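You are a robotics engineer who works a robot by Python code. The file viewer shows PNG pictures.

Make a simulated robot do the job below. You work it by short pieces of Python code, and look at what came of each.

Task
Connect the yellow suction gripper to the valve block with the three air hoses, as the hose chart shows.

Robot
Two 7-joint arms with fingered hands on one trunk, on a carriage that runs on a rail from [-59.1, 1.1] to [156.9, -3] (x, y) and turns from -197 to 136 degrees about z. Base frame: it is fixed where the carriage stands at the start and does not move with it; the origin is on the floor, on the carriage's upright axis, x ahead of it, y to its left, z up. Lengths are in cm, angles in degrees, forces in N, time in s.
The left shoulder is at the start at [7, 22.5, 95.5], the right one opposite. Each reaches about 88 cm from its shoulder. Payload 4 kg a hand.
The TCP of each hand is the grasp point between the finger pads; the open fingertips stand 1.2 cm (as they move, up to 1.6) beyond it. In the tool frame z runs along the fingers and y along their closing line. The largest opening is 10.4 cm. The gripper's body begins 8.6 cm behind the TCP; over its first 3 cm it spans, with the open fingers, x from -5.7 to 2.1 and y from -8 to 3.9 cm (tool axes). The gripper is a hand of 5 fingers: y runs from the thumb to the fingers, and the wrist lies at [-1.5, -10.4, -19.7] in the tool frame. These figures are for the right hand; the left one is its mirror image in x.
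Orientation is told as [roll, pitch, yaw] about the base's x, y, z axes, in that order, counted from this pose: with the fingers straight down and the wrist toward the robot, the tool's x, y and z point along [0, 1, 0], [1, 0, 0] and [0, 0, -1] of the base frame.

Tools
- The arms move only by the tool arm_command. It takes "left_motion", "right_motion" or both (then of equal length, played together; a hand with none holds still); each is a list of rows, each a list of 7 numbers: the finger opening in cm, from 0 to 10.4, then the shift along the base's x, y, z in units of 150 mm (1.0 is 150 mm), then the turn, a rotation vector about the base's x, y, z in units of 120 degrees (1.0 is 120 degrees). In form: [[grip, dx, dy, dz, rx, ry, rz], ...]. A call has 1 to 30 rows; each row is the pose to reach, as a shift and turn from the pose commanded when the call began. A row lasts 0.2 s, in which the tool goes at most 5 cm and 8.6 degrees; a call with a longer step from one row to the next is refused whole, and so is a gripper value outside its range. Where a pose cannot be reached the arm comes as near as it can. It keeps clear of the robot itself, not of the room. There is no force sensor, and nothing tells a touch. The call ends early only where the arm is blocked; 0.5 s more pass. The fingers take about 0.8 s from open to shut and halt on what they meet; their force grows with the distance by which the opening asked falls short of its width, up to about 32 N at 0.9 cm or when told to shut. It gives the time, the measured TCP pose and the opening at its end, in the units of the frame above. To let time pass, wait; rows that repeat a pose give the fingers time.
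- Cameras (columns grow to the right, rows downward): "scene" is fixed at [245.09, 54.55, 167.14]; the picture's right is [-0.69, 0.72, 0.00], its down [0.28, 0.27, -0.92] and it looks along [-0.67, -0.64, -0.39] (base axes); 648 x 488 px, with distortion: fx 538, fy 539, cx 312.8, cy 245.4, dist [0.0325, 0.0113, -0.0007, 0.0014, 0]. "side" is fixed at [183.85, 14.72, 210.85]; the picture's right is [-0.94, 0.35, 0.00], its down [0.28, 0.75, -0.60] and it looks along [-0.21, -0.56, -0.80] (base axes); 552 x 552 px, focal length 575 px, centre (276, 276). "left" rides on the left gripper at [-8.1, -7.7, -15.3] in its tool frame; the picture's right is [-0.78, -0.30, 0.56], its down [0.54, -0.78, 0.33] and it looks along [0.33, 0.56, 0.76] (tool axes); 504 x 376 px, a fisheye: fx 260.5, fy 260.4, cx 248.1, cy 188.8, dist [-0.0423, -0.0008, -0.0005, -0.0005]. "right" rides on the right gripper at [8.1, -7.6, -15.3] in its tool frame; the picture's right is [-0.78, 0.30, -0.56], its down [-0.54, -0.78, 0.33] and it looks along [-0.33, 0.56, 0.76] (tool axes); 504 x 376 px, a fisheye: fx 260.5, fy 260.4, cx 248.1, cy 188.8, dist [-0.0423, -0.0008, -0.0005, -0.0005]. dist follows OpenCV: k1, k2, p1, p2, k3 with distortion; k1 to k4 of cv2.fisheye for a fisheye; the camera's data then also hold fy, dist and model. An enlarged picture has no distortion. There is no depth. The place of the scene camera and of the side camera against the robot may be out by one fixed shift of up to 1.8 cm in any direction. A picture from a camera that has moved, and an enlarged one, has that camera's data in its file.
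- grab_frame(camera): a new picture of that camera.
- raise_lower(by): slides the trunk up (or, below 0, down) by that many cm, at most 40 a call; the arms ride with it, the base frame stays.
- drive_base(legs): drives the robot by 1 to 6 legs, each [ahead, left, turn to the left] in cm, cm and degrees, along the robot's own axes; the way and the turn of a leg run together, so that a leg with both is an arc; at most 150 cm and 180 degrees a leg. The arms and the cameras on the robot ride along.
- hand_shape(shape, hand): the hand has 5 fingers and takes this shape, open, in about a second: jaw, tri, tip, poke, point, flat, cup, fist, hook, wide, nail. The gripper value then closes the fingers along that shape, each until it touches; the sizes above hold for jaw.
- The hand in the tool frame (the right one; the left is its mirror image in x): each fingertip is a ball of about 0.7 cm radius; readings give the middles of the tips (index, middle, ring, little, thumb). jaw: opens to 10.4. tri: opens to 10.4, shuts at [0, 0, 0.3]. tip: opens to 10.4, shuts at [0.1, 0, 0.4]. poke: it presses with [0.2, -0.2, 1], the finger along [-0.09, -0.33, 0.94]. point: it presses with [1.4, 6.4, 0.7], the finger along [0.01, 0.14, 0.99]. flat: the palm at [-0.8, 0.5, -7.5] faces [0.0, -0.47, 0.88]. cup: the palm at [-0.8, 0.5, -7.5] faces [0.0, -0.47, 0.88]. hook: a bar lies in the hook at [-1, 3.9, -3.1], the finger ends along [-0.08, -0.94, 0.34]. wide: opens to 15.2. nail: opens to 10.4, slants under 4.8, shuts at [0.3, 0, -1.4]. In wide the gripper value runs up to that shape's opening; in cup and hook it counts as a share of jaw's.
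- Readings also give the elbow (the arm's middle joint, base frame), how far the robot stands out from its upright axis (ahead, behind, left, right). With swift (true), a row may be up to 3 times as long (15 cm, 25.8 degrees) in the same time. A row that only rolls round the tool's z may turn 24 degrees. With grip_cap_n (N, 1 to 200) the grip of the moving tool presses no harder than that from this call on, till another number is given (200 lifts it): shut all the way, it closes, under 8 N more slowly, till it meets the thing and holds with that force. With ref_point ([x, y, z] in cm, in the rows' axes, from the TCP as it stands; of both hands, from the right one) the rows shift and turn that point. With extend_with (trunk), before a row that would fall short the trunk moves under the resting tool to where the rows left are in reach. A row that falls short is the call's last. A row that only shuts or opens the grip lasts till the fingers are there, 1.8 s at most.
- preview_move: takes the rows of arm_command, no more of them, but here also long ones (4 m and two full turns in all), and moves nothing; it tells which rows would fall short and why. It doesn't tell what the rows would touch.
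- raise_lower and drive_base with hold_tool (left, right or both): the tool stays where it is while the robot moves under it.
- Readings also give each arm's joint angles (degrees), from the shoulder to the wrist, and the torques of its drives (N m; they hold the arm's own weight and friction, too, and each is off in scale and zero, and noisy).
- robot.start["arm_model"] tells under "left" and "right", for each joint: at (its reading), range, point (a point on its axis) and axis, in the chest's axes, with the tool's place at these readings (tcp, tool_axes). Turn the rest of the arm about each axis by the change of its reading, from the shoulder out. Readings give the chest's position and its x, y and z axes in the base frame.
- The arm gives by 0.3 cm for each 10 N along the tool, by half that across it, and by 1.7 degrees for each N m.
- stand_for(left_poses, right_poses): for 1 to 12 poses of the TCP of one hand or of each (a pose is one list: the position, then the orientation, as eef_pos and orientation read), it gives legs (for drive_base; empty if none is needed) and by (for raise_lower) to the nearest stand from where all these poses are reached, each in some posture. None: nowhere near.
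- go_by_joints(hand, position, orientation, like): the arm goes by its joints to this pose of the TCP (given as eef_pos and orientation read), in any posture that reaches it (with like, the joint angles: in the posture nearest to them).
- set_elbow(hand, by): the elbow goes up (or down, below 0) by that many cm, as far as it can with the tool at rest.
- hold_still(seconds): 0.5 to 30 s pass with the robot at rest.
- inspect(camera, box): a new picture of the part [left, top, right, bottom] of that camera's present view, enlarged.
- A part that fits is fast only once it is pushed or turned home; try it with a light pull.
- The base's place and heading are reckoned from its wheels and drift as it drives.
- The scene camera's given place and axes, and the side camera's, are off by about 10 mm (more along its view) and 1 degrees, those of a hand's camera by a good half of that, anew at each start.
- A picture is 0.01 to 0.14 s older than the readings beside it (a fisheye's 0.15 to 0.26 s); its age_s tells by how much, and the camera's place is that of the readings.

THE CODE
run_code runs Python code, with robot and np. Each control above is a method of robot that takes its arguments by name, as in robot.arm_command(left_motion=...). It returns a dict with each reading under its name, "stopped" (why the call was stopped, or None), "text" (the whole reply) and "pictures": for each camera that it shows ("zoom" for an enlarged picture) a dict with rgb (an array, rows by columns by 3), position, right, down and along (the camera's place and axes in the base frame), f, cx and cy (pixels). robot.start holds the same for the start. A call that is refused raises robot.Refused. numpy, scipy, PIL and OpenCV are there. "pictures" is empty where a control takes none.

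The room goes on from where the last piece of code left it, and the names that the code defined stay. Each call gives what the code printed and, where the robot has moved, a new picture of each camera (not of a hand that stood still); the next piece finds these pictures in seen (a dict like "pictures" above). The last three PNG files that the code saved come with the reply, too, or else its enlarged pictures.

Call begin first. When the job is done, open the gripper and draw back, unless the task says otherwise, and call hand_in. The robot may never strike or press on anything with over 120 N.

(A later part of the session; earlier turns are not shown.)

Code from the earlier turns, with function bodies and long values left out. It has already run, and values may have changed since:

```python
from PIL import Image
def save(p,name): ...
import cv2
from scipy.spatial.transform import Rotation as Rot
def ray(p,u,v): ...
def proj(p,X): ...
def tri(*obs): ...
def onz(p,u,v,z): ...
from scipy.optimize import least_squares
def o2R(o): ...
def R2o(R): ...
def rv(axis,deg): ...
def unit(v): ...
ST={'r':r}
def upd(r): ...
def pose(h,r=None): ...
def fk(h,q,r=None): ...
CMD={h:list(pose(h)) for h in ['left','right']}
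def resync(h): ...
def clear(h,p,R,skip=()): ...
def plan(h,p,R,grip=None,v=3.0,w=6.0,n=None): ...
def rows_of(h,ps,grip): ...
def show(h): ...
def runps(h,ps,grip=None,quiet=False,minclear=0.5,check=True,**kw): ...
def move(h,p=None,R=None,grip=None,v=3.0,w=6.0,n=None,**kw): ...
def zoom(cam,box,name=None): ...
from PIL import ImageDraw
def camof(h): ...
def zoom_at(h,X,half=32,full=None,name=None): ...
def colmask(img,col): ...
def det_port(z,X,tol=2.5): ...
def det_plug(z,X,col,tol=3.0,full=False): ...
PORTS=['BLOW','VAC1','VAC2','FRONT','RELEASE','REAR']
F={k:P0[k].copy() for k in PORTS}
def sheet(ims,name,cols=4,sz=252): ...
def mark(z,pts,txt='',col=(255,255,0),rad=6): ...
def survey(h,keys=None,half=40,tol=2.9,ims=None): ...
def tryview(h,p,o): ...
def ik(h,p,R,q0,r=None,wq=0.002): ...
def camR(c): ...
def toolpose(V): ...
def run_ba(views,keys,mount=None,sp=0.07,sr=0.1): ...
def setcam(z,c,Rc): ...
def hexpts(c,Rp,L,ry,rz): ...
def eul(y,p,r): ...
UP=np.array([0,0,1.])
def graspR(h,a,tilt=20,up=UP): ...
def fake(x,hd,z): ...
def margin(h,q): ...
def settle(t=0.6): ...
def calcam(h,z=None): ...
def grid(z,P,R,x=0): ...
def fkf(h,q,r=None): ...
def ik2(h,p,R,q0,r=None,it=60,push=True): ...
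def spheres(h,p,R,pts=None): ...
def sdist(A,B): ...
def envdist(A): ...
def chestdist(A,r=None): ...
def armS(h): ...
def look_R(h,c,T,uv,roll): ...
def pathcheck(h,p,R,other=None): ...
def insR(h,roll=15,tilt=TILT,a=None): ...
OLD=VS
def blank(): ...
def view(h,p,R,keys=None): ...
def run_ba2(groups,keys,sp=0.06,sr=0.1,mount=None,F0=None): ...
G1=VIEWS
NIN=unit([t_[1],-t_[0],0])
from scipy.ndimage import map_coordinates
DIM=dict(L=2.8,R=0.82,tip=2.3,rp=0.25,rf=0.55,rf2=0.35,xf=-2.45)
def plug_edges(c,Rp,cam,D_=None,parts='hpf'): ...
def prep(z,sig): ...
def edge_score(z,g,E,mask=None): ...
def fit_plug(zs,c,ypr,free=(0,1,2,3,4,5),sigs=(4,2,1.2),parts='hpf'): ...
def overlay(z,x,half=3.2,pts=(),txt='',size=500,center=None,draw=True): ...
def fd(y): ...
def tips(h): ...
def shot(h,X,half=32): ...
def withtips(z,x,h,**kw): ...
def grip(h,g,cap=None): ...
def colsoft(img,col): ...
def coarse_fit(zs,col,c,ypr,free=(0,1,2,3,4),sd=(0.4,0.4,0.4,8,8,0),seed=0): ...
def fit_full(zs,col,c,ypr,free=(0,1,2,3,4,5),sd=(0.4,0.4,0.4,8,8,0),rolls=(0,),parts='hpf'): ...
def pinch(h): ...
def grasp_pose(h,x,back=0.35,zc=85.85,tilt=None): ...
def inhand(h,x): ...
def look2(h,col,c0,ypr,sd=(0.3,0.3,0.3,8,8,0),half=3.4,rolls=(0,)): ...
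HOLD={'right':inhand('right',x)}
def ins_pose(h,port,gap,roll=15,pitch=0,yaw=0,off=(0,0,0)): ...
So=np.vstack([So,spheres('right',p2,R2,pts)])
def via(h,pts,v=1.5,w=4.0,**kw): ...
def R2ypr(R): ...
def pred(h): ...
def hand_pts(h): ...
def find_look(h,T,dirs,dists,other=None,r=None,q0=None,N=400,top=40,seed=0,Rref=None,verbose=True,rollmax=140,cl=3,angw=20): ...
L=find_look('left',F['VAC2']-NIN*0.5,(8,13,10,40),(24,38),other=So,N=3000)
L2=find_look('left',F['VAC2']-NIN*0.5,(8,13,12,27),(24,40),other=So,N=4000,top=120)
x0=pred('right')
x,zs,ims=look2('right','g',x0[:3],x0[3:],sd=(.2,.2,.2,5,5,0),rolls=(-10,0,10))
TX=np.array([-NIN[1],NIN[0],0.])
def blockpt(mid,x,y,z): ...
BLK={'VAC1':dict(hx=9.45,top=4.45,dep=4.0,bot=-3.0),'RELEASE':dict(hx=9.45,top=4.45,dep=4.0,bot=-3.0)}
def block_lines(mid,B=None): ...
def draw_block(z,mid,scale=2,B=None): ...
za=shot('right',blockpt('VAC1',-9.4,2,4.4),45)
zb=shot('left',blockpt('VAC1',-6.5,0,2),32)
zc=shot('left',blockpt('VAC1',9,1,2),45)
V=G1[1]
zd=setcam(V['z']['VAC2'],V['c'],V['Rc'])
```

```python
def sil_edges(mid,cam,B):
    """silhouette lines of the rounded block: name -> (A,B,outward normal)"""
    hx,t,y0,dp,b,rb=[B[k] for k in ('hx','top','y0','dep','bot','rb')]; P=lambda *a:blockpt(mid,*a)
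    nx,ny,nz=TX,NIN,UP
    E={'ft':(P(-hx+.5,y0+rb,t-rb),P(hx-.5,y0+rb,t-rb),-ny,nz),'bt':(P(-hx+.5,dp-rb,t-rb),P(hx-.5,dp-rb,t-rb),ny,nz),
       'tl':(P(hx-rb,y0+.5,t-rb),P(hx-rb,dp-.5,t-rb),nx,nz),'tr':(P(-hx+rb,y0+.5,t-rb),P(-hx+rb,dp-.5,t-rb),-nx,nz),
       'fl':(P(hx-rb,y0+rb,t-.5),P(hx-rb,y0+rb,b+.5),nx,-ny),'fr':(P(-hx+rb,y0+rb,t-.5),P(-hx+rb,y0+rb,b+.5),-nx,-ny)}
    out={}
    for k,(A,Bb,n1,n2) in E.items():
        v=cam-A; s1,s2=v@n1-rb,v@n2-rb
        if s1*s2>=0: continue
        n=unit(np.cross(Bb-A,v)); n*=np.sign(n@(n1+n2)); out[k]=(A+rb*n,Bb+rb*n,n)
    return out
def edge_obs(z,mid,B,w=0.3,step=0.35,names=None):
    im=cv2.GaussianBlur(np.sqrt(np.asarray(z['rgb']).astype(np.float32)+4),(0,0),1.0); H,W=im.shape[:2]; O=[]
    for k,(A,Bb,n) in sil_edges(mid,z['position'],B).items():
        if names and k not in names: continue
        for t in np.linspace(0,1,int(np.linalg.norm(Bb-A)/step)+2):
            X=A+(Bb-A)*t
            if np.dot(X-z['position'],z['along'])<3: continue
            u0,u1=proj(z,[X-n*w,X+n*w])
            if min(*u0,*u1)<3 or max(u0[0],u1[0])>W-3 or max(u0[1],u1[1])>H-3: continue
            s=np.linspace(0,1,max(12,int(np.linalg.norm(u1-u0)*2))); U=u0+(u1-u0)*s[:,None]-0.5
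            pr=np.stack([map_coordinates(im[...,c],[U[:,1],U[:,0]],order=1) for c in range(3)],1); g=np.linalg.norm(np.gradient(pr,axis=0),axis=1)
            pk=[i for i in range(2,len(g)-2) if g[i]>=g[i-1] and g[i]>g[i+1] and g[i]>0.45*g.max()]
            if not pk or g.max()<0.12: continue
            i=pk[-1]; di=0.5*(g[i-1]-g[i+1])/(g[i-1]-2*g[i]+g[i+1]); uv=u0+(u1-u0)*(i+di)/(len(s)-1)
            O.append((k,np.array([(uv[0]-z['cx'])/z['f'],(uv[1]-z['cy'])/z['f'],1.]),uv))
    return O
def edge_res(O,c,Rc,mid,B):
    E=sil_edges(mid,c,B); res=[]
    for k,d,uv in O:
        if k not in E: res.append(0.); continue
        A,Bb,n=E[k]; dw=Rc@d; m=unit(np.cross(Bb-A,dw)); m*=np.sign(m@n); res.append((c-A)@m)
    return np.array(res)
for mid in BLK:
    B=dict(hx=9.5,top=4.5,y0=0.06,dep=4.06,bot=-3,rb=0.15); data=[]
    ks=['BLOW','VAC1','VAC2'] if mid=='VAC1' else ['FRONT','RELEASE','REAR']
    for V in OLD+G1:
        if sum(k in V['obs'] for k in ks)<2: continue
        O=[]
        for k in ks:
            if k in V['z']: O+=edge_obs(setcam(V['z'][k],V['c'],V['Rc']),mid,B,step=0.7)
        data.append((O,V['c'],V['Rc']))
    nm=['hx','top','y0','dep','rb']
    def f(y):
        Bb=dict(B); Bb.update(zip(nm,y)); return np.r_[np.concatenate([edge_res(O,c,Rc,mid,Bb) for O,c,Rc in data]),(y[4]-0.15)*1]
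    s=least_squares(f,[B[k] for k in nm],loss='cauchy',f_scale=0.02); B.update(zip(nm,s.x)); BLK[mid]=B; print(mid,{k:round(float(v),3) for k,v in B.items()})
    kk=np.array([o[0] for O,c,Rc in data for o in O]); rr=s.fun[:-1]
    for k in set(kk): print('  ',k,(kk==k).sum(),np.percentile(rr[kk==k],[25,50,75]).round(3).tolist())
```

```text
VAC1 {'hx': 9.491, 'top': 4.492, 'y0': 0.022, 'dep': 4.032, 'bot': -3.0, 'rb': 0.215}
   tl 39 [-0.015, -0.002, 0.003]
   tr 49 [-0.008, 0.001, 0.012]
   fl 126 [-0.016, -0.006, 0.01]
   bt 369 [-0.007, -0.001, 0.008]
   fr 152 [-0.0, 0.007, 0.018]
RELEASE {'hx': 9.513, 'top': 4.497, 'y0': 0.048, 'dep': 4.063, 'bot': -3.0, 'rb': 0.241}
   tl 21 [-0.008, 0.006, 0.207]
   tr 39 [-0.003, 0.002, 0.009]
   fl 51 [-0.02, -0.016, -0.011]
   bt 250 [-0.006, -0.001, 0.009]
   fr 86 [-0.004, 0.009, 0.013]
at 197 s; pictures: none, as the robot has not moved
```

```python
def midof(port): return 'VAC1' if port in PORTS[:3] else 'RELEASE'
def locate(h,port,dbg=None,skipports=(),occl=None):
    mid=midof(port); B=BLK[mid]; c0=calcam(h); C0,R0_=c0['position'],camR(c0); zs=[]; PO=[]
    targets=[blockpt(mid,x,1.5,3.5) for x in (-9,-3,3,9)]
    for T in targets:
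        D=np.linalg.norm(T-C0)
        if np.dot(unit(T-C0),c0['along'])<0.5: continue
        z=zoom_at(h,T,float(np.clip(3.6/D*260,32,62)),c0)
        if z is not None: zs.append(z)
    ks=PORTS[:3] if mid=='VAC1' else PORTS[3:]
    for k in ks:
        if k in skipports or np.dot(unit(C0-F[k]),-NIN)<0.1: continue
        z=zoom_at(h,F[k],32,c0)
        if z is None: continue
        zs.append(z); z=setcam(z,C0,R0_); uv=det_port(z,F[k],0.6)
        if uv is not None: PO.append((k,np.array([(uv[0]-z['cx'])/z['f'],(uv[1]-z['cy'])/z['f'],1])))
    piv=F[port]
    def cam(y):
        Rd=Rot.from_rotvec(np.radians(y[3:])).as_matrix(); return C0+y[:3],Rd@R0_
    y=np.zeros(6)
    for w in (0.35,0.15):
        c,Rc=cam(y); OO=[edge_obs(setcam(z,c,Rc),mid,B,w=w) for z in zs]; O=sum(OO,[])
        def f(y):
            c,Rc=cam(y); pr=[np.cross(unit(Rc@d),F[k]-c)/0.01 for k,d in PO]
            cnt={k:sum(o[0]==k for o in O) for k in set(o[0] for o in O)}; wt=np.array([min(1,np.sqrt(6/cnt[o[0]])) for o in O])
            e=edge_res(O,c,Rc,mid,B)/0.015; e=np.sign(e)*np.sqrt(4*np.log1p((e/2)**2))
            return np.r_[e*wt,np.concatenate(pr) if pr else [],y[:3]/0.07,y[3:]/0.12]
        y=least_squares(f,y).x
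    c,Rc=cam(y); e=edge_res(O,c,Rc,mid,B); kk=np.array([o[0] for o in O])
    print(' loc',h,y,{str(k):(int((kk==k).sum()),round(float(np.median(e[kk==k])),3)) for k in sorted(set(kk))},[(k,round(float(np.linalg.norm(np.cross(unit(Rc@d),F[k]-c))),3)) for k,d in PO])
    if dbg is not None:
        for z,o in zip(zs,OO): dbg.append(mark(z,[a[2] for a in o],rad=2))
    return c,Rc,c0
def measure(h,col,port,x0=None,sd=(.15,.15,.15,5,5,0),rolls=(-8,8),skipports=(),dbg=None,half=3.4,own=True):
    oh='left' if h=='right' else 'right'; x0=pred(h) if x0 is None else x0; zs=[]
    for hh,hf in ((oh,32),(h,40)):
        if hh==h and not own: continue
        c,Rc,c0=locate(hh,port,dbg,skipports); z=zoom_at(hh,x0[:3]+eul(*x0[3:])[:,0]*0.5,hf,c0); zs.append(setcam(z,c,Rc))
    x,s=fit_full(zs,col,x0[:3],x0[3:],sd=sd,rolls=rolls); report(h,x,port,s)
    return x,zs,[overlay(z,x,half=half,pts=[F[port]],center=x[:3]+eul(*x[3:])[:,0]*0.7) for z in zs]
def report(h,x,port,s=0):
    a=eul(*x[3:])[:,0]; d=x[:3]+a*DIM['tip']-F[port]; c,Rt=inhand(h,x)
    print('tip rel port: side %.2f up %.2f gap %.2f | axis side %.1f up %.1f | roll %.0f score %.2f'%(d@TX,d[2],-d@NIN,np.degrees(np.arcsin(a@TX)),np.degrees(np.arcsin(a[2])),x[5],s),'in tool',c,Rt[:,0])
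dbg=[]; x,zs,ims=measure('right','g','VAC2',x,dbg=dbg); sheet(ims,'a1.png',cols=2,sz=600); sheet(dbg,'a2.png',cols=4,sz=330)
```

```text
loc left [ 0.    0.02  0.03  0.09 -0.08 -0.02] {'bt': (125, -0.036), 'fr': (57, -0.003), 'tr': (20, 0.006)} [('BLOW', 0.008)]
 loc right [-0.04  0.11  0.07  0.02  0.04 -0.06] {'bt': (48, -0.056), 'fl': (20, 0.002), 'fr': (20, -0.003), 'tl': (9, 0.005), 'tr': (10, 0.0)} []
tip rel port: side -0.23 up 0.12 gap 4.18 | axis side -6.8 up 6.2 | roll 8 score 0.76 in tool [ 0.45 -0.09 -1.43] [ 1.    0.04 -0.05]
at 197 s; pictures: a1.png, a2.png
```

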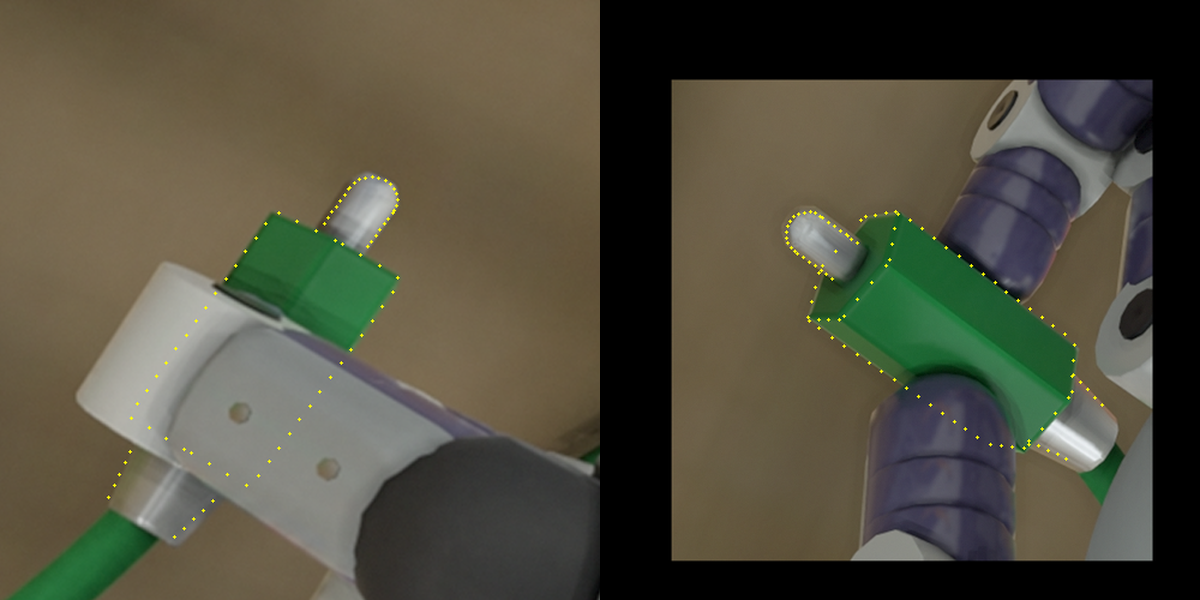

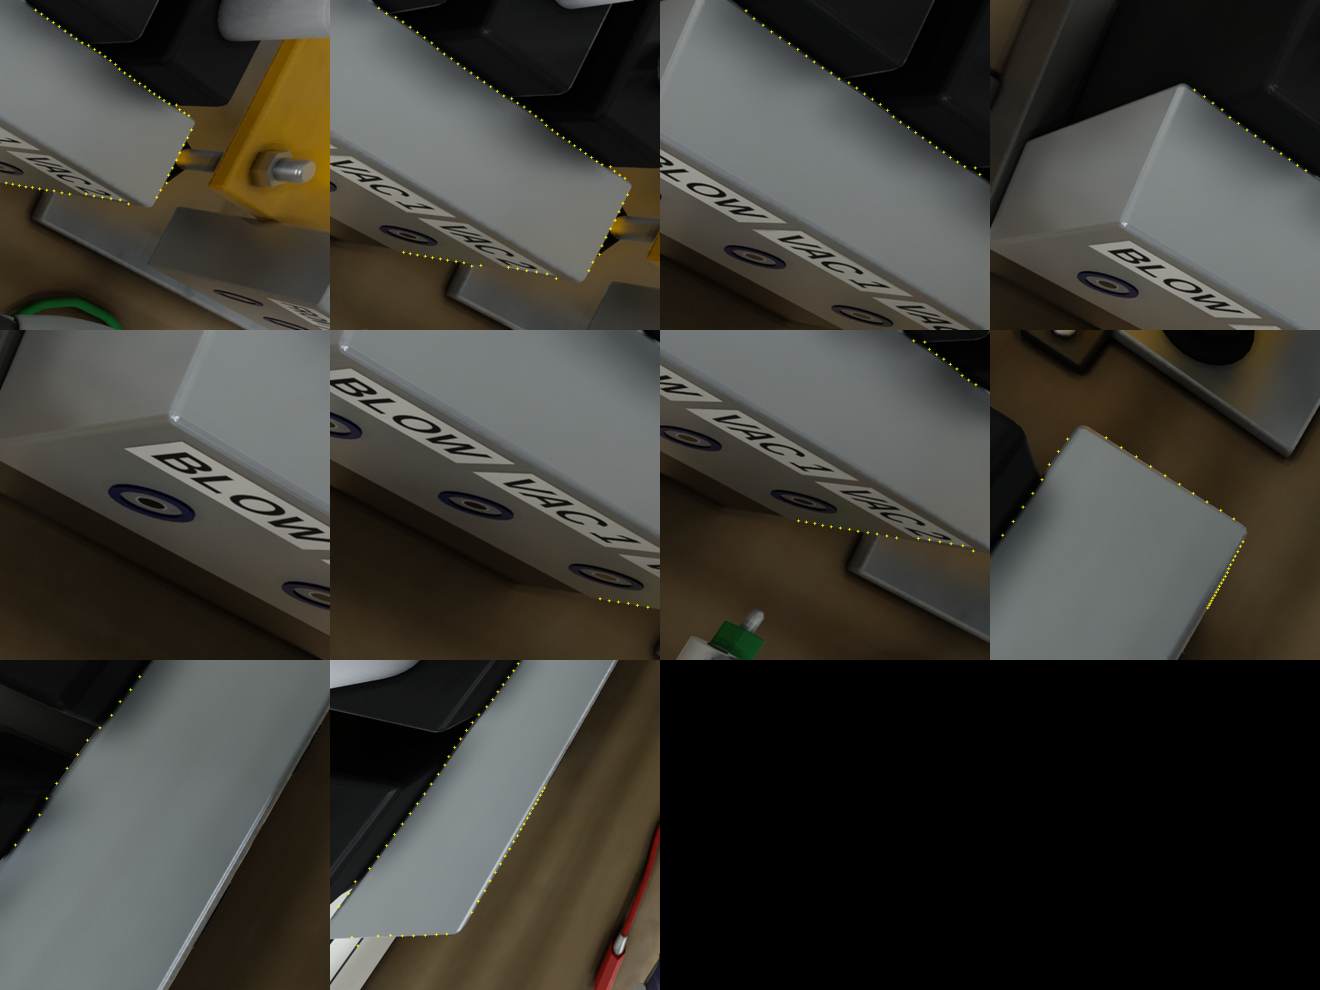

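```python
_det_port=det_port
def det_port(z,X,tol=2.5):
    uv=_det_port(z,X,tol)
    if uv is not None or tol>1: return uv
    im=cv2.GaussianBlur(np.asarray(z['rgb']).astype(np.float32),(0,0),0.8); m=((im[...,2]-im[...,0]>4)&(im[...,2]>1.15*im[...,1])).astype(np.uint8)
    t=np.radians(np.arange(0,360,10)); ring=proj(z,X+np.cos(t)[:,None]*TX*1.05+np.sin(t)[:,None]*UP*1.05).astype(np.float32); A0=cv2.contourArea(ring)
    px=z['f']/np.dot(X-z['position'],z['along']); roi=np.zeros_like(m); cv2.fillConvexPoly(roi,cv2.convexHull(ring).astype(np.int32),1); k=int(0.25*px)*2+1; roi=cv2.dilate(roi,np.ones((k,k)))
    P=np.argwhere(m&roi)[:,::-1].astype(np.float32)
    if len(P)<40: return None
    hull=cv2.convexHull(P); A=cv2.contourArea(hull)
    if not 0.85<A/A0<1.35: return None
    M=cv2.moments(hull); return np.array([M['m10'],M['m01']])/M['m00']+0.5
def correct(h,x,port,gap,ka=1.0,off=(0,0),n=None,tgt_up=0.0):
    """turn about the pin tip to line up the axis, put the tip gap cm before the port; returns the predicted plug pose"""
    Rp=eul(*x[3:]); a=Rp[:,0]; tip=x[:3]+a*DIM['tip']; at=unit(NIN+UP*np.tan(np.radians(tgt_up)))
    dR=Rot.from_rotvec(Rot.align_vectors([at],[a])[0].as_rotvec()*ka).as_matrix(); T=F[port]-NIN*gap+TX*off[0]+UP*off[1]
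    p,R=CMD[h]; move(h,T+dR@(p-tip),dR@R,v=0.8,w=3,check=False,n=n); settle()
    return np.r_[T+dR@(x[:3]-tip),R2ypr(dR@Rp)]
x0=correct('right',x,'VAC2',1.8)
x,zs,ims=measure('right','g','VAC2',x0); sheet(ims,'a1.png',cols=2,sz=600); print(ST['r']['right_fingertips'])
```

```text
right pos [150.1  -57.2   90.16] ori [-1.5, 20.0, -179.2] gap 0.92 | d [-0.07 -0.06 -0.27] [-0.29 -0.08 -0.43] q [15.5, 19.8, -21.1, 89.0, 11.8, -109.2, 130.3] elb [131.43, -32.55, 110.41]
 loc left [ 0.    0.04  0.01  0.09 -0.08 -0.03] {'bt': (124, -0.037), 'fr': (57, -0.003), 'tr': (20, 0.004)} [('BLOW', 0.005), ('VAC1', 0.002)]
 loc right [ 0.05  0.17  0.01  0.08 -0.08  0.05] {'bt': (42, 0.041), 'ft': (58, 0.002), 'tl': (10, -0.002), 'tr': (10, -0.0)} []
tip rel port: side -0.07 up 0.05 gap 1.75 | axis side -1.3 up -0.1 | roll 3 score 0.77 in tool [ 0.46 -0.22 -1.47] [ 1.    0.05 -0.04]
[[0.4, 1.1, -1.24], [-0.96, -0.33, -5.49], [-2.48, -0.51, -6.23], [-3.79, -0.71, -6.84], [0.31, -1.4, -1.47]]
at 199 s; pictures: scene, right, side, a1.png
```

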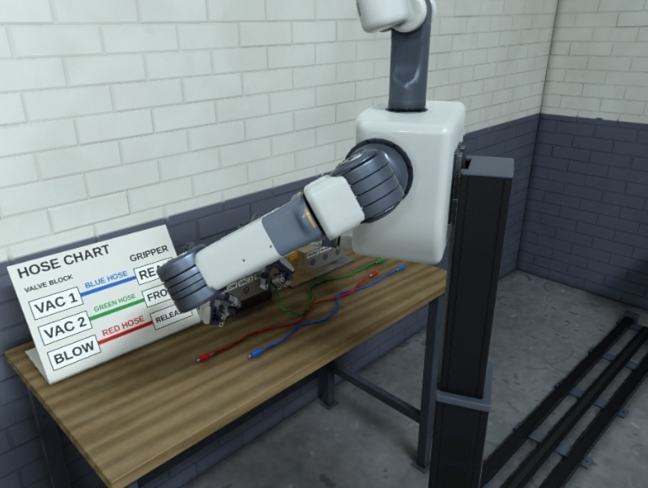

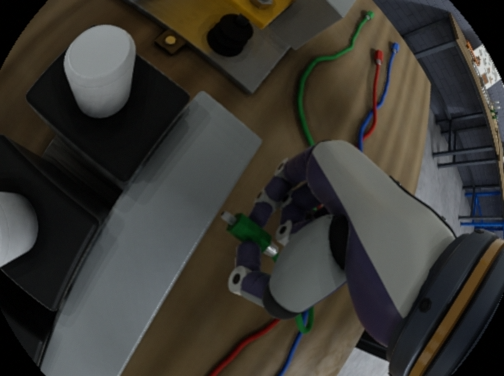

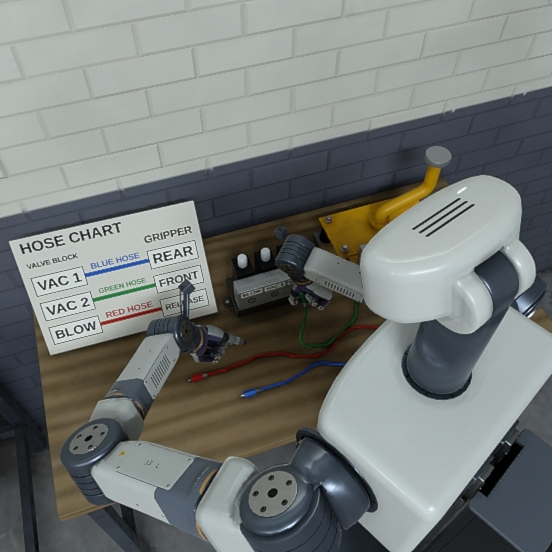

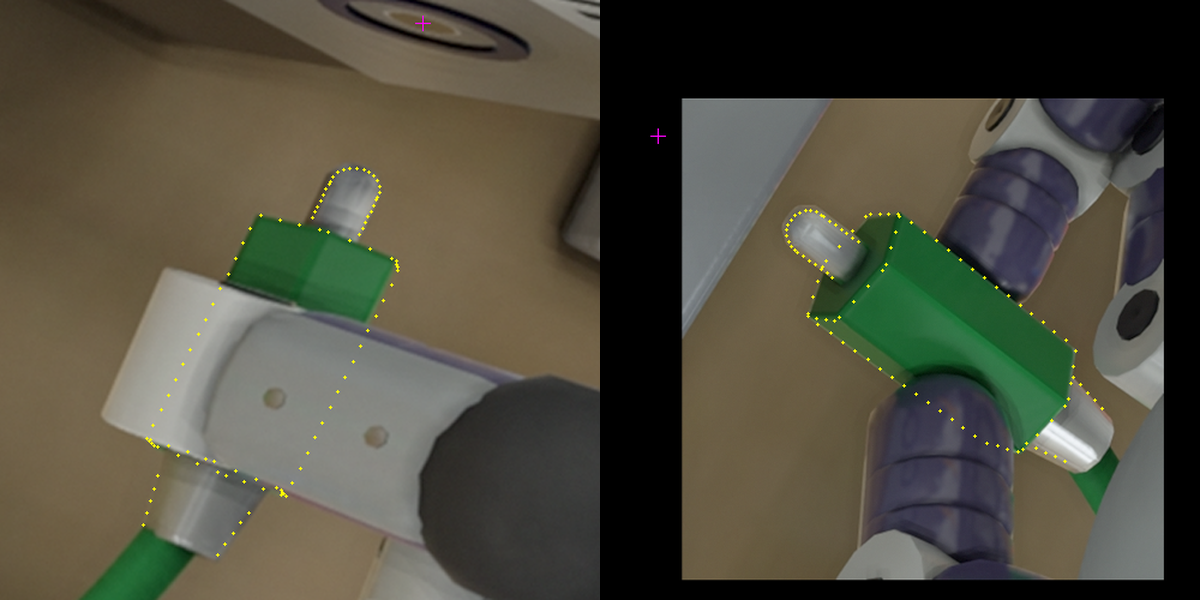

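```python
x0=correct('right',x,'VAC2',0.25)
def sidecheck(h,col,port,x0,skipports=(),half=2.2,free=(0,1,2)):
    oh='left' if h=='right' else 'right'; c,Rc,c0=locate(oh,port,None,tuple(skipports)+(port,)); z=setcam(zoom_at(oh,F[port]-NIN*1.0,32,c0),c,Rc)
    ch,Rh,c1=locate(h,port,None,PORTS); z2=setcam(zoom_at(h,x0[:3],40,c1),ch,Rh)
    x,s=fit_plug([z,z2],x0[:3],x0[3:],sigs=(2.5,1.2)); report(h,x,port,s)
    return x,[z,z2],[overlay(z,x,half=half,pts=[F[port]],center=F[port]-NIN*0.9),overlay(z,x,half=half,center=F[port]-NIN*0.9,draw=False),overlay(z2,x,half=3)]
x,zs,ims=sidecheck('right','g','VAC2',x0); sheet(ims,'a1.png',cols=3,sz=500)
```

```text
right pos [150.24 -58.64  90.27] ori [-1.5, 19.9, -177.5] gap 0.92 | d [ 0.09 -0.   -0.11] [-0.24  0.01  0.  ] q [17.6, 20.0, -21.4, 86.2, 12.0, -107.9, 127.9] elb [131.99, -33.9, 110.82]
 loc left [ 0.02  0.    0.01  0.09 -0.11 -0.02] {'bt': (114, -0.032), 'fr': (40, -0.003), 'tr': (20, 0.005)} [('BLOW', 0.005), ('VAC1', 0.009)]
 loc right [-0.05  0.04  0.05  0.03  0.02  0.05] {'ft': (45, -0.001), 'tr': (10, -0.0)} []
tip rel port: side 0.02 up -0.04 gap 0.15 | axis side -1.6 up -1.6 | roll 7 score 0.59 in tool [ 0.56 -0.1  -1.38] [ 1.    0.09 -0.03]
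at 200 s; pictures: scene, right, side, a1.png
```

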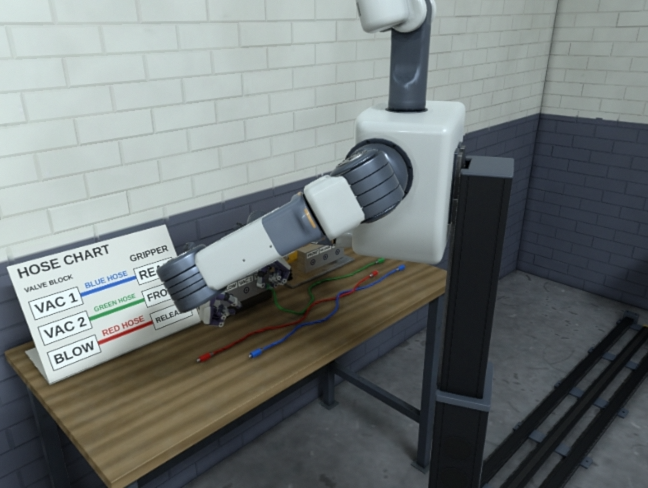

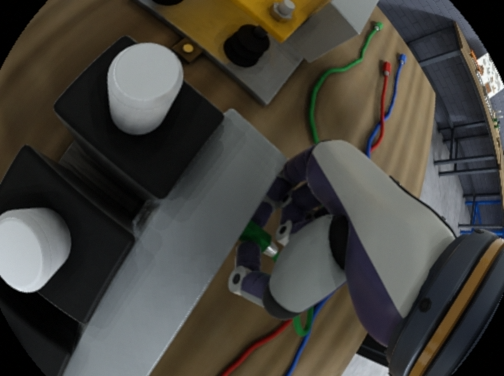

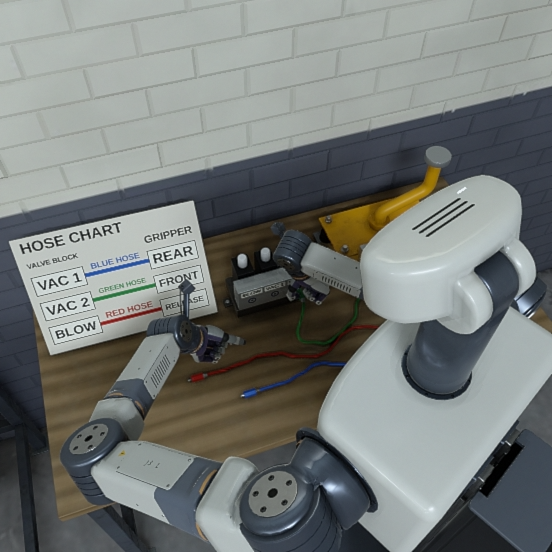

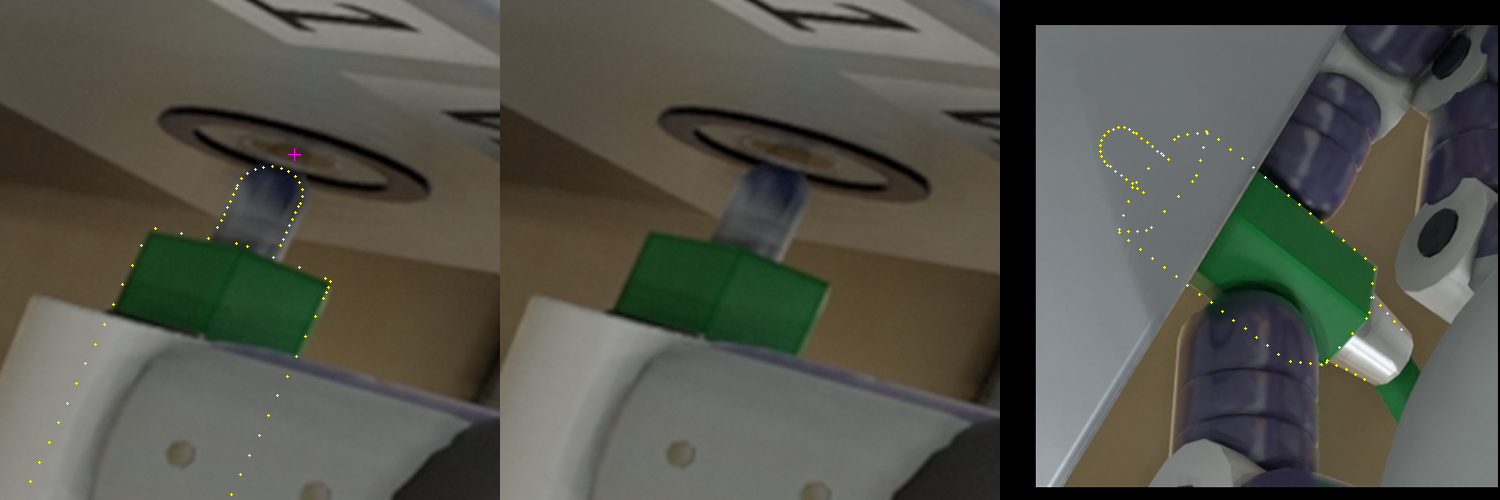

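```python
def push(h,d,up=0,side=0,n=None,t=0.6):
    move(h,CMD[h][0]+NIN*d+UP*up+TX*side,None,n=n or max(2,int(abs(d)/0.15)),check=False,quiet=True); r=settle(t)
    print('push',d,'d',pose(h)[0]-CMD[h][0],'tq',r[h+'_joint torques'],r[h+'_fingertips'][0],r[h+'_fingertips'][4],r[h+'_finger_gap'])
print(ST['r']['right_joint torques'])
push('right',0.6,up=0.02); x0=x.copy(); x0[:3]+=NIN*0.55
x,zs,ims=sidecheck('right','g','VAC2',x0); sheet(ims,'a1.png',cols=3,sz=500)
```

```text
[11.0, 3.55, 2.54, 4.71, -0.37, -0.45, 0.03]
push 0.6 d [ 0.06  0.08 -0.08] tq [12.85, 4.13, 2.86, 5.13, -0.6, 0.12, 0.05] [0.37, 1.01, -1.38] [0.27, -1.4, -1.53] 0.85
 loc left [-0.06  0.03 -0.02  0.18 -0.13 -0.1 ] {'bt': (113, -0.036), 'fr': (37, -0.005), 'tr': (18, 0.007)} [('BLOW', 0.005), ('VAC1', 0.004)]
 loc right [ 0.03  0.11  0.04  0.07 -0.01 -0.04] {'ft': (45, -0.001), 'tr': (10, 0.0)} []
tip rel port: side 0.14 up 0.05 gap -0.21 | axis side 1.2 up -1.6 | roll 7 score 0.57 in tool [ 0.44 -0.17 -1.4 ] [ 1.    0.05 -0.02]
at 202 s; pictures: scene, right, side, a1.png
```

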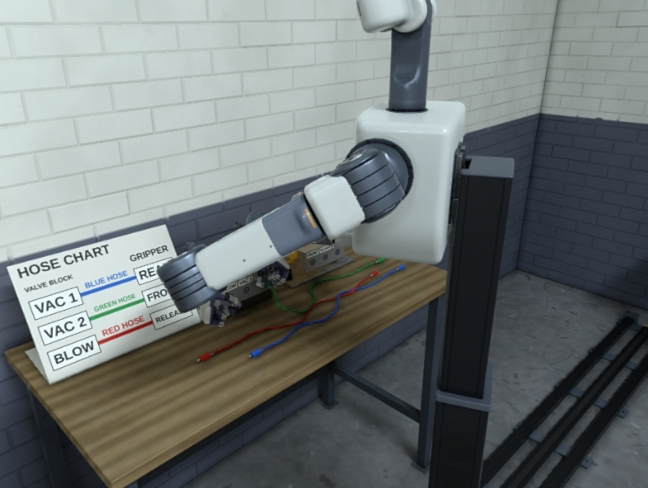

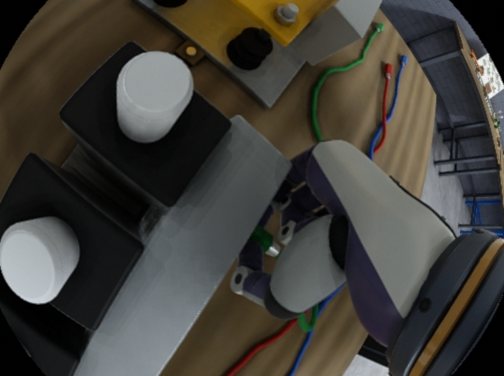

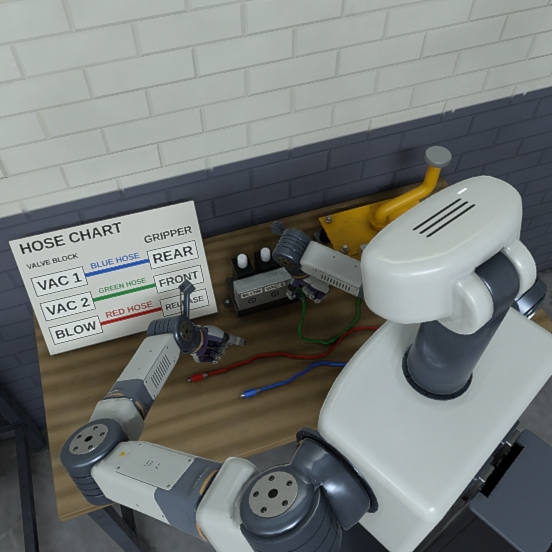

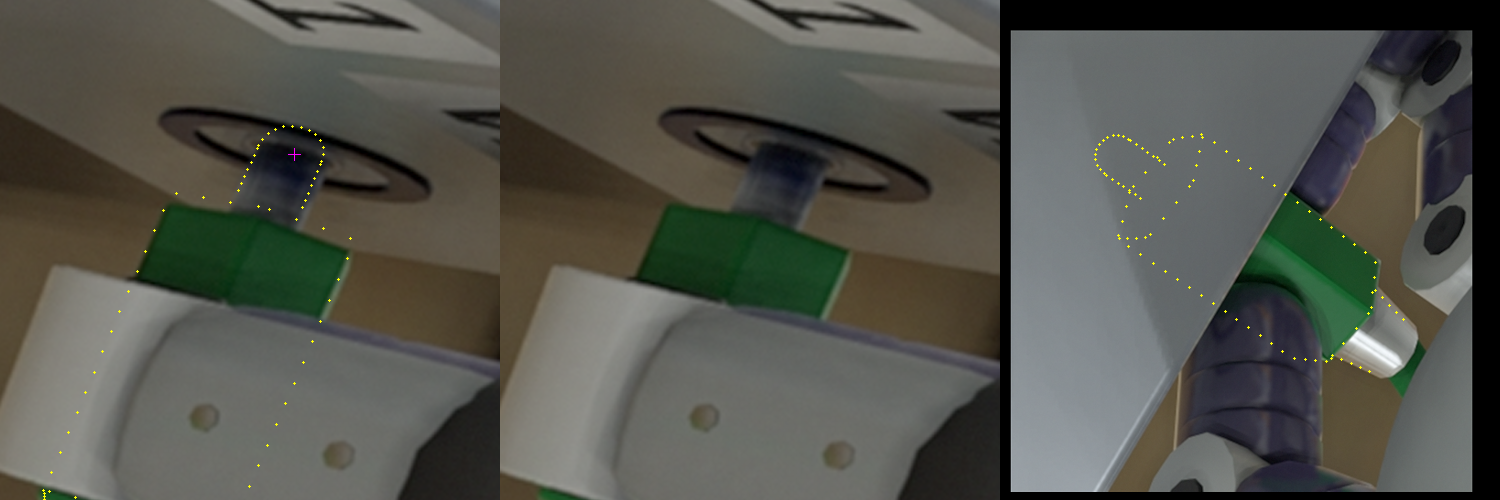

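```python
ZH=zs[0]; ZO=zs[1]
def quick(h,port,half=2.2,ref=None):
    oh='left' if h=='right' else 'right'; z=shot(oh,F[port]-NIN*1.0)
    if ref is not None: z=setcam(z,ref['position'],camR(ref))
    pts=[F[port]-NIN*g for g in (0,0.3,0.6,0.9)]
    return overlay(z,np.zeros(6),half=half,center=F[port]-NIN*0.9,draw=False,pts=pts)
def own(h):
    z=zoom(h,[205,190,295,280] if h=='right' else [201,190,291,280]); return Image.fromarray((255*(np.asarray(z['rgb'])/255.)**0.75).astype(np.uint8))
ims=[quick('right','VAC2',ref=ZH),own('right')]
grip('right',0,16); settle(); ims+=[quick('right','VAC2',ref=ZH),own('right')]
push('right',0.3); ims+=[quick('right','VAC2',ref=ZH),own('right')]
sheet(ims[0::2]+ims[1::2],'a1.png',cols=3,sz=480)
```

```text
grip 0.84 [0.37, 1.01, -1.38] [0.16, -1.3, -1.59] None
push 0.3 d [-0.    0.17 -0.13] tq [14.26, 4.56, 3.25, 5.5, -0.92, 0.76, 0.1] [0.26, 1.02, -1.27] [0.21, -1.31, -1.54] 0.74
at 205 s; pictures: scene, side, a1.png
```

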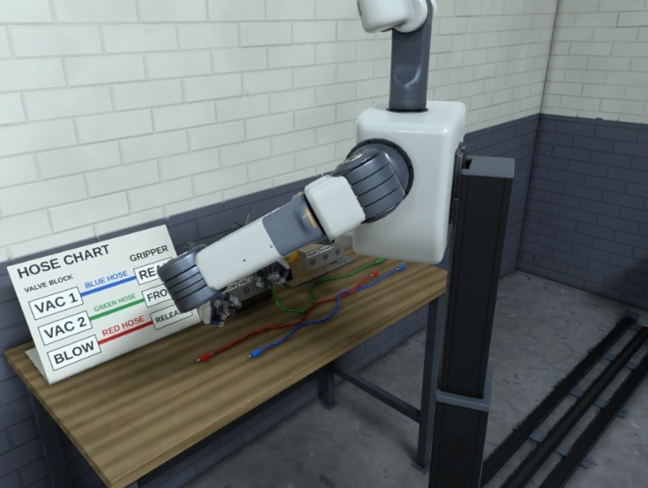

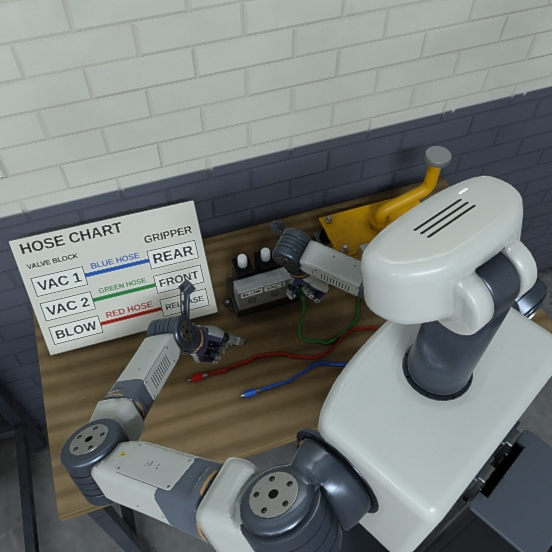

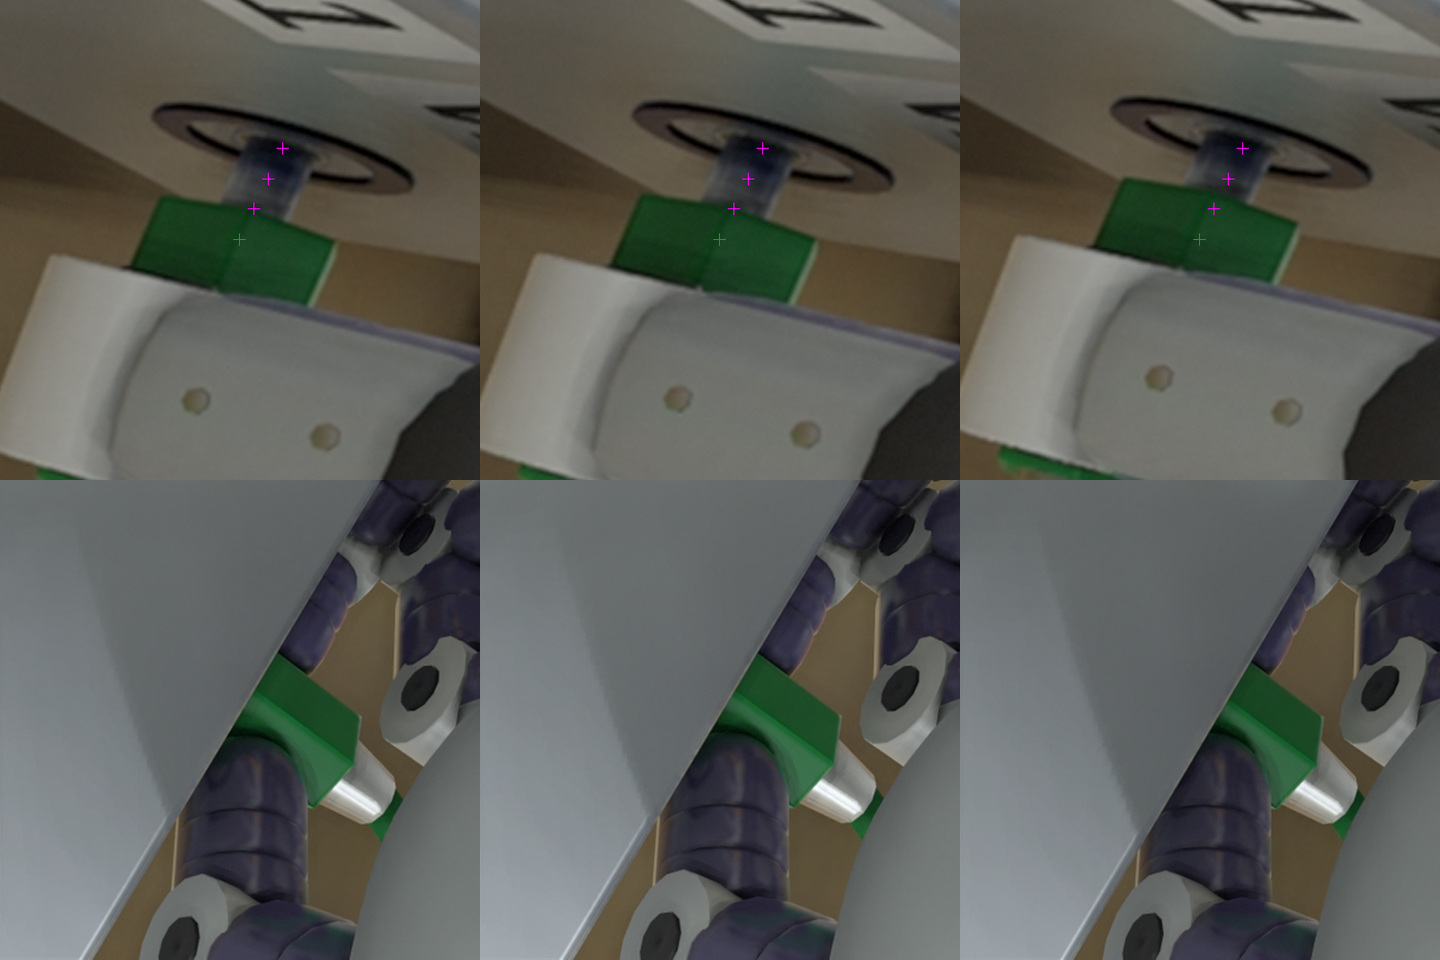

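```python
ims=[]
for i in range(2):
    push('right',0.3); ims+=[quick('right','VAC2',ref=ZH),own('right')]
sheet(ims[0::2]+ims[1::2],'a1.png',cols=2,sz=480)
```

```text
push 0.3 d [ 0.02  0.47 -0.27] tq [15.26, 5.14, 3.79, 5.51, -1.32, 1.06, 0.2] [0.26, 1.02, -1.27] [0.22, -1.28, -1.43] 0.76
push 0.3 d [ 0.05  0.63 -0.08] tq [17.11, 5.55, 4.52, 6.0, -1.61, 1.7, 0.25] [0.26, 1.02, -1.27] [0.22, -1.28, -1.43] 0.76
at 207 s; pictures: scene, side, a1.png
```

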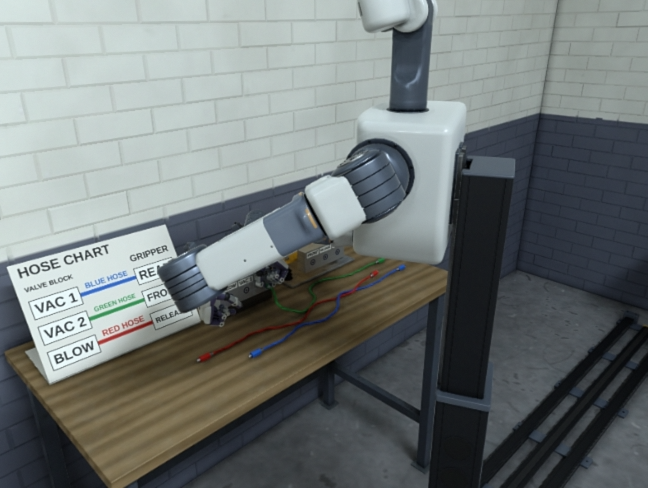

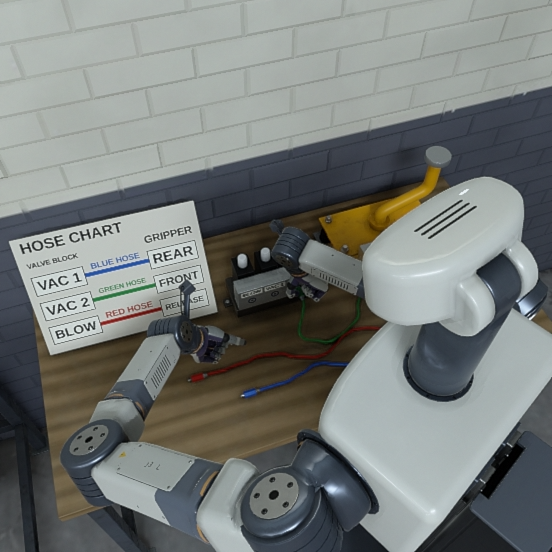

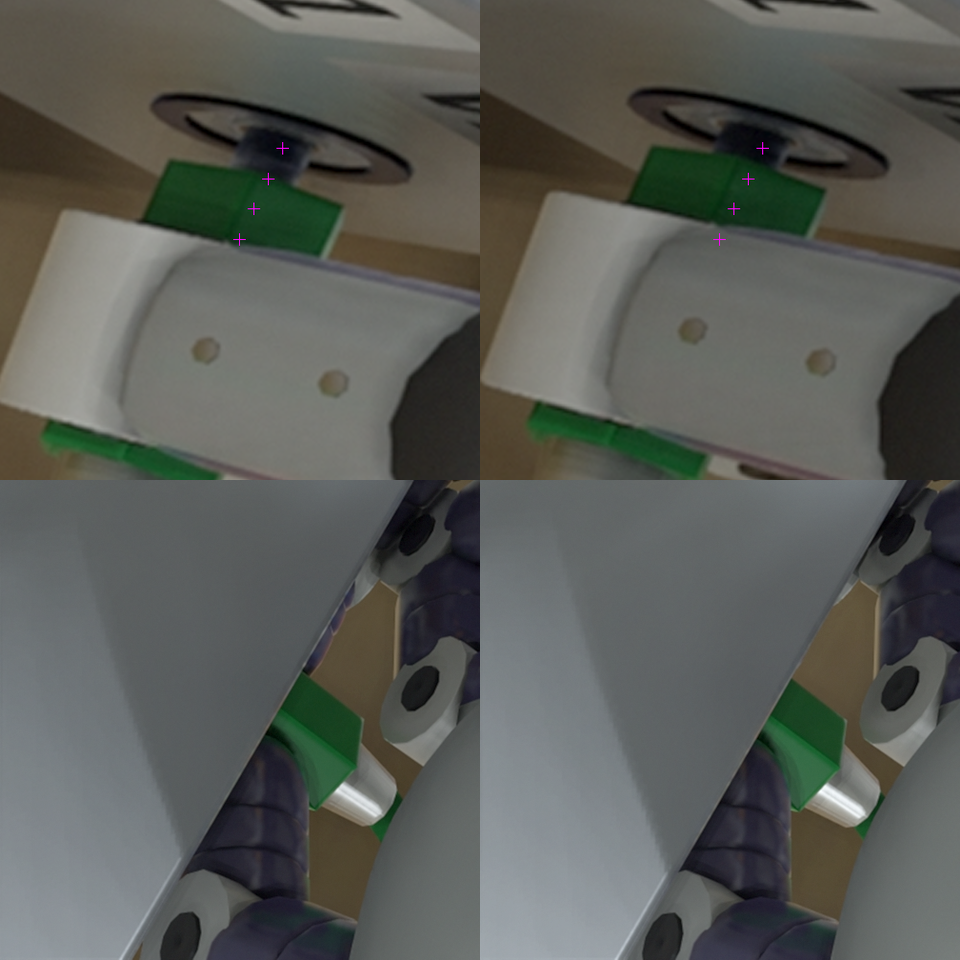

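```python
ims=[]
grip('right',0,22)
for i in range(3):
    push('right',0.3,t=0.5); ims+=[quick('right','VAC2',ref=ZH),own('right')]
sheet(ims[0::2]+ims[1::2],'a1.png',cols=3,sz=480)
```

```text
grip 0.68 [0.26, 1.02, -1.27] [0.22, -1.28, -1.43] None
push 0.3 d [ 0.01  0.48 -0.29] tq [16.78, 6.07, 4.25, 6.18, -1.64, 1.41, 0.28] [0.26, 1.02, -1.27] [0.22, -1.28, -1.43] 0.67
push 0.3 d [ 0.16  0.8  -0.17] tq [18.97, 7.0, 5.2, 6.09, -2.24, 2.21, 0.43] [0.26, 1.02, -1.27] [0.22, -1.28, -1.43] 0.67
push 0.3 d [-0.07  0.8  -0.15] tq [20.18, 7.45, 5.71, 5.75, -2.68, 2.56, 0.42] [0.26, 1.02, -1.27] [-0.03, -1.28, -1.46] 0.68
at 212 s; pictures: scene, right, side, a1.png
```

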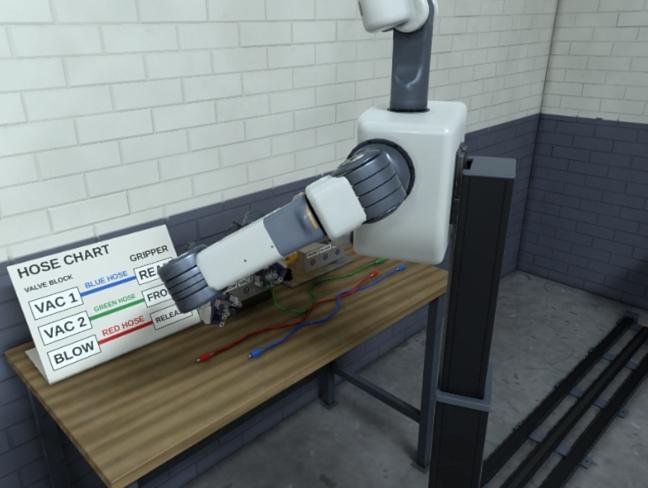

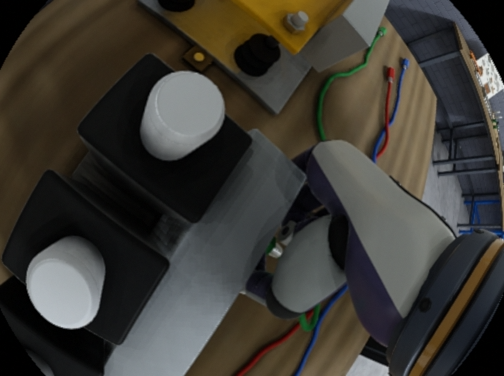

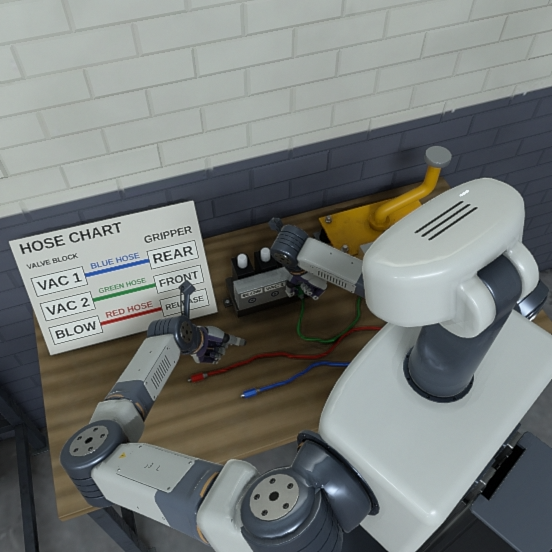

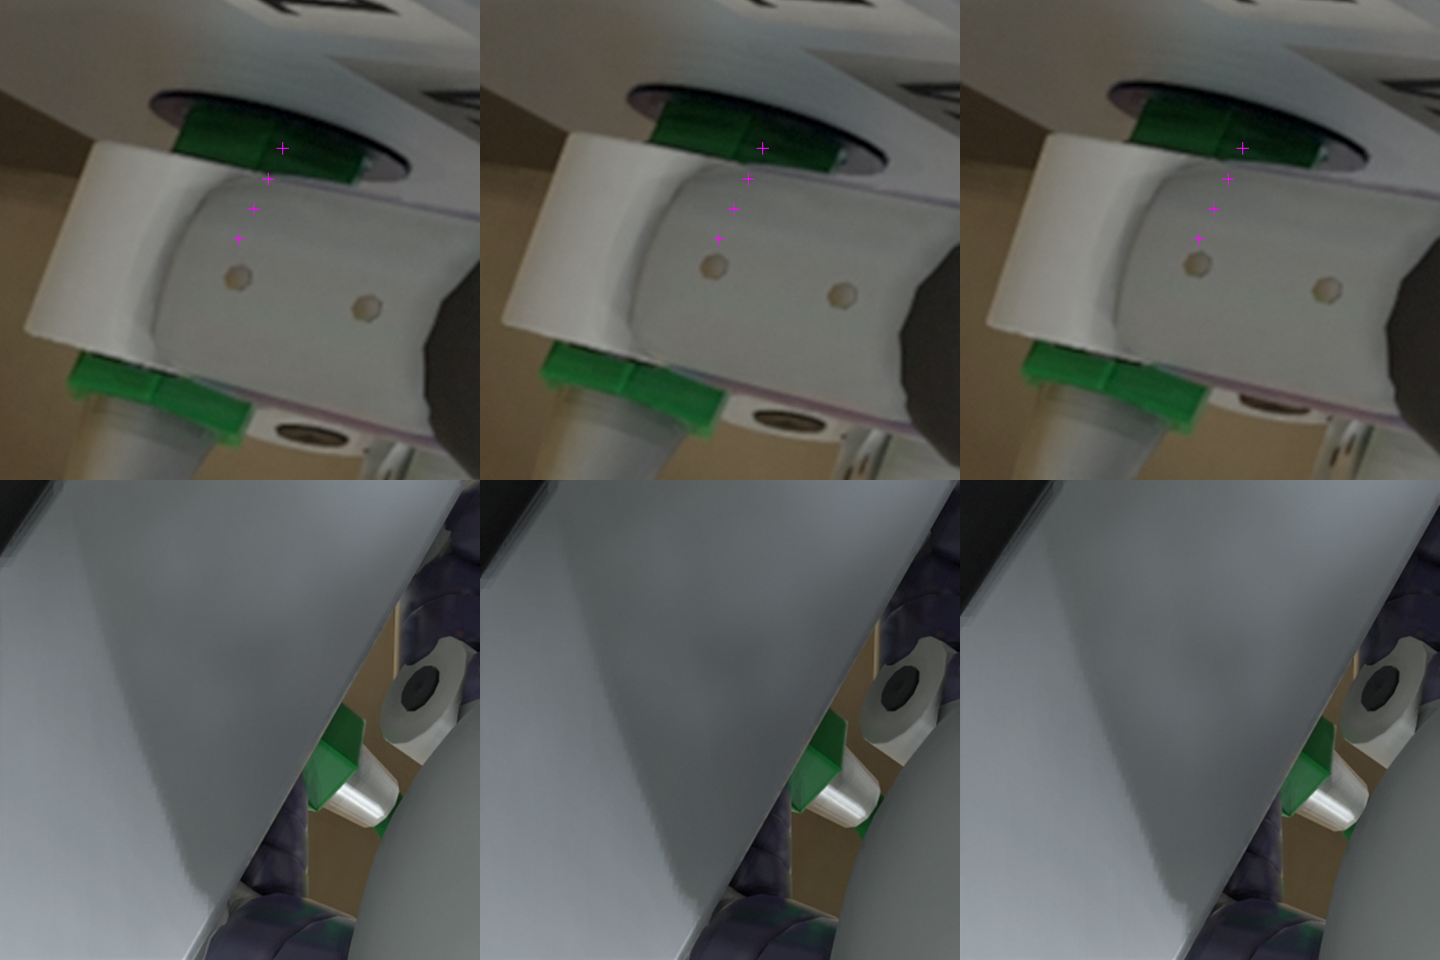

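```python
ims=[]
push('right',-1.4); ims+=[quick('right','VAC2',ref=ZH)]
push('right',-0.5); ims+=[quick('right','VAC2',ref=ZH)]
sheet(ims,'a1.png',cols=2,sz=480)
```

```text
push -1.4 d [-0.04 -0.21 -0.14] tq [10.63, 3.03, 1.59, 4.85, 0.27, -1.09, -0.11] [0.26, 1.02, -1.27] [0.29, -1.32, -1.47] 0.61
push -0.5 d [-0.06 -0.49 -0.01] tq [7.62, 2.39, 0.86, 4.44, 0.87, -2.23, -0.21] [0.34, 0.89, -1.24] [0.43, -1.36, -1.51] 0.65
at 216 s; pictures: scene, right, left, side, a1.png
```

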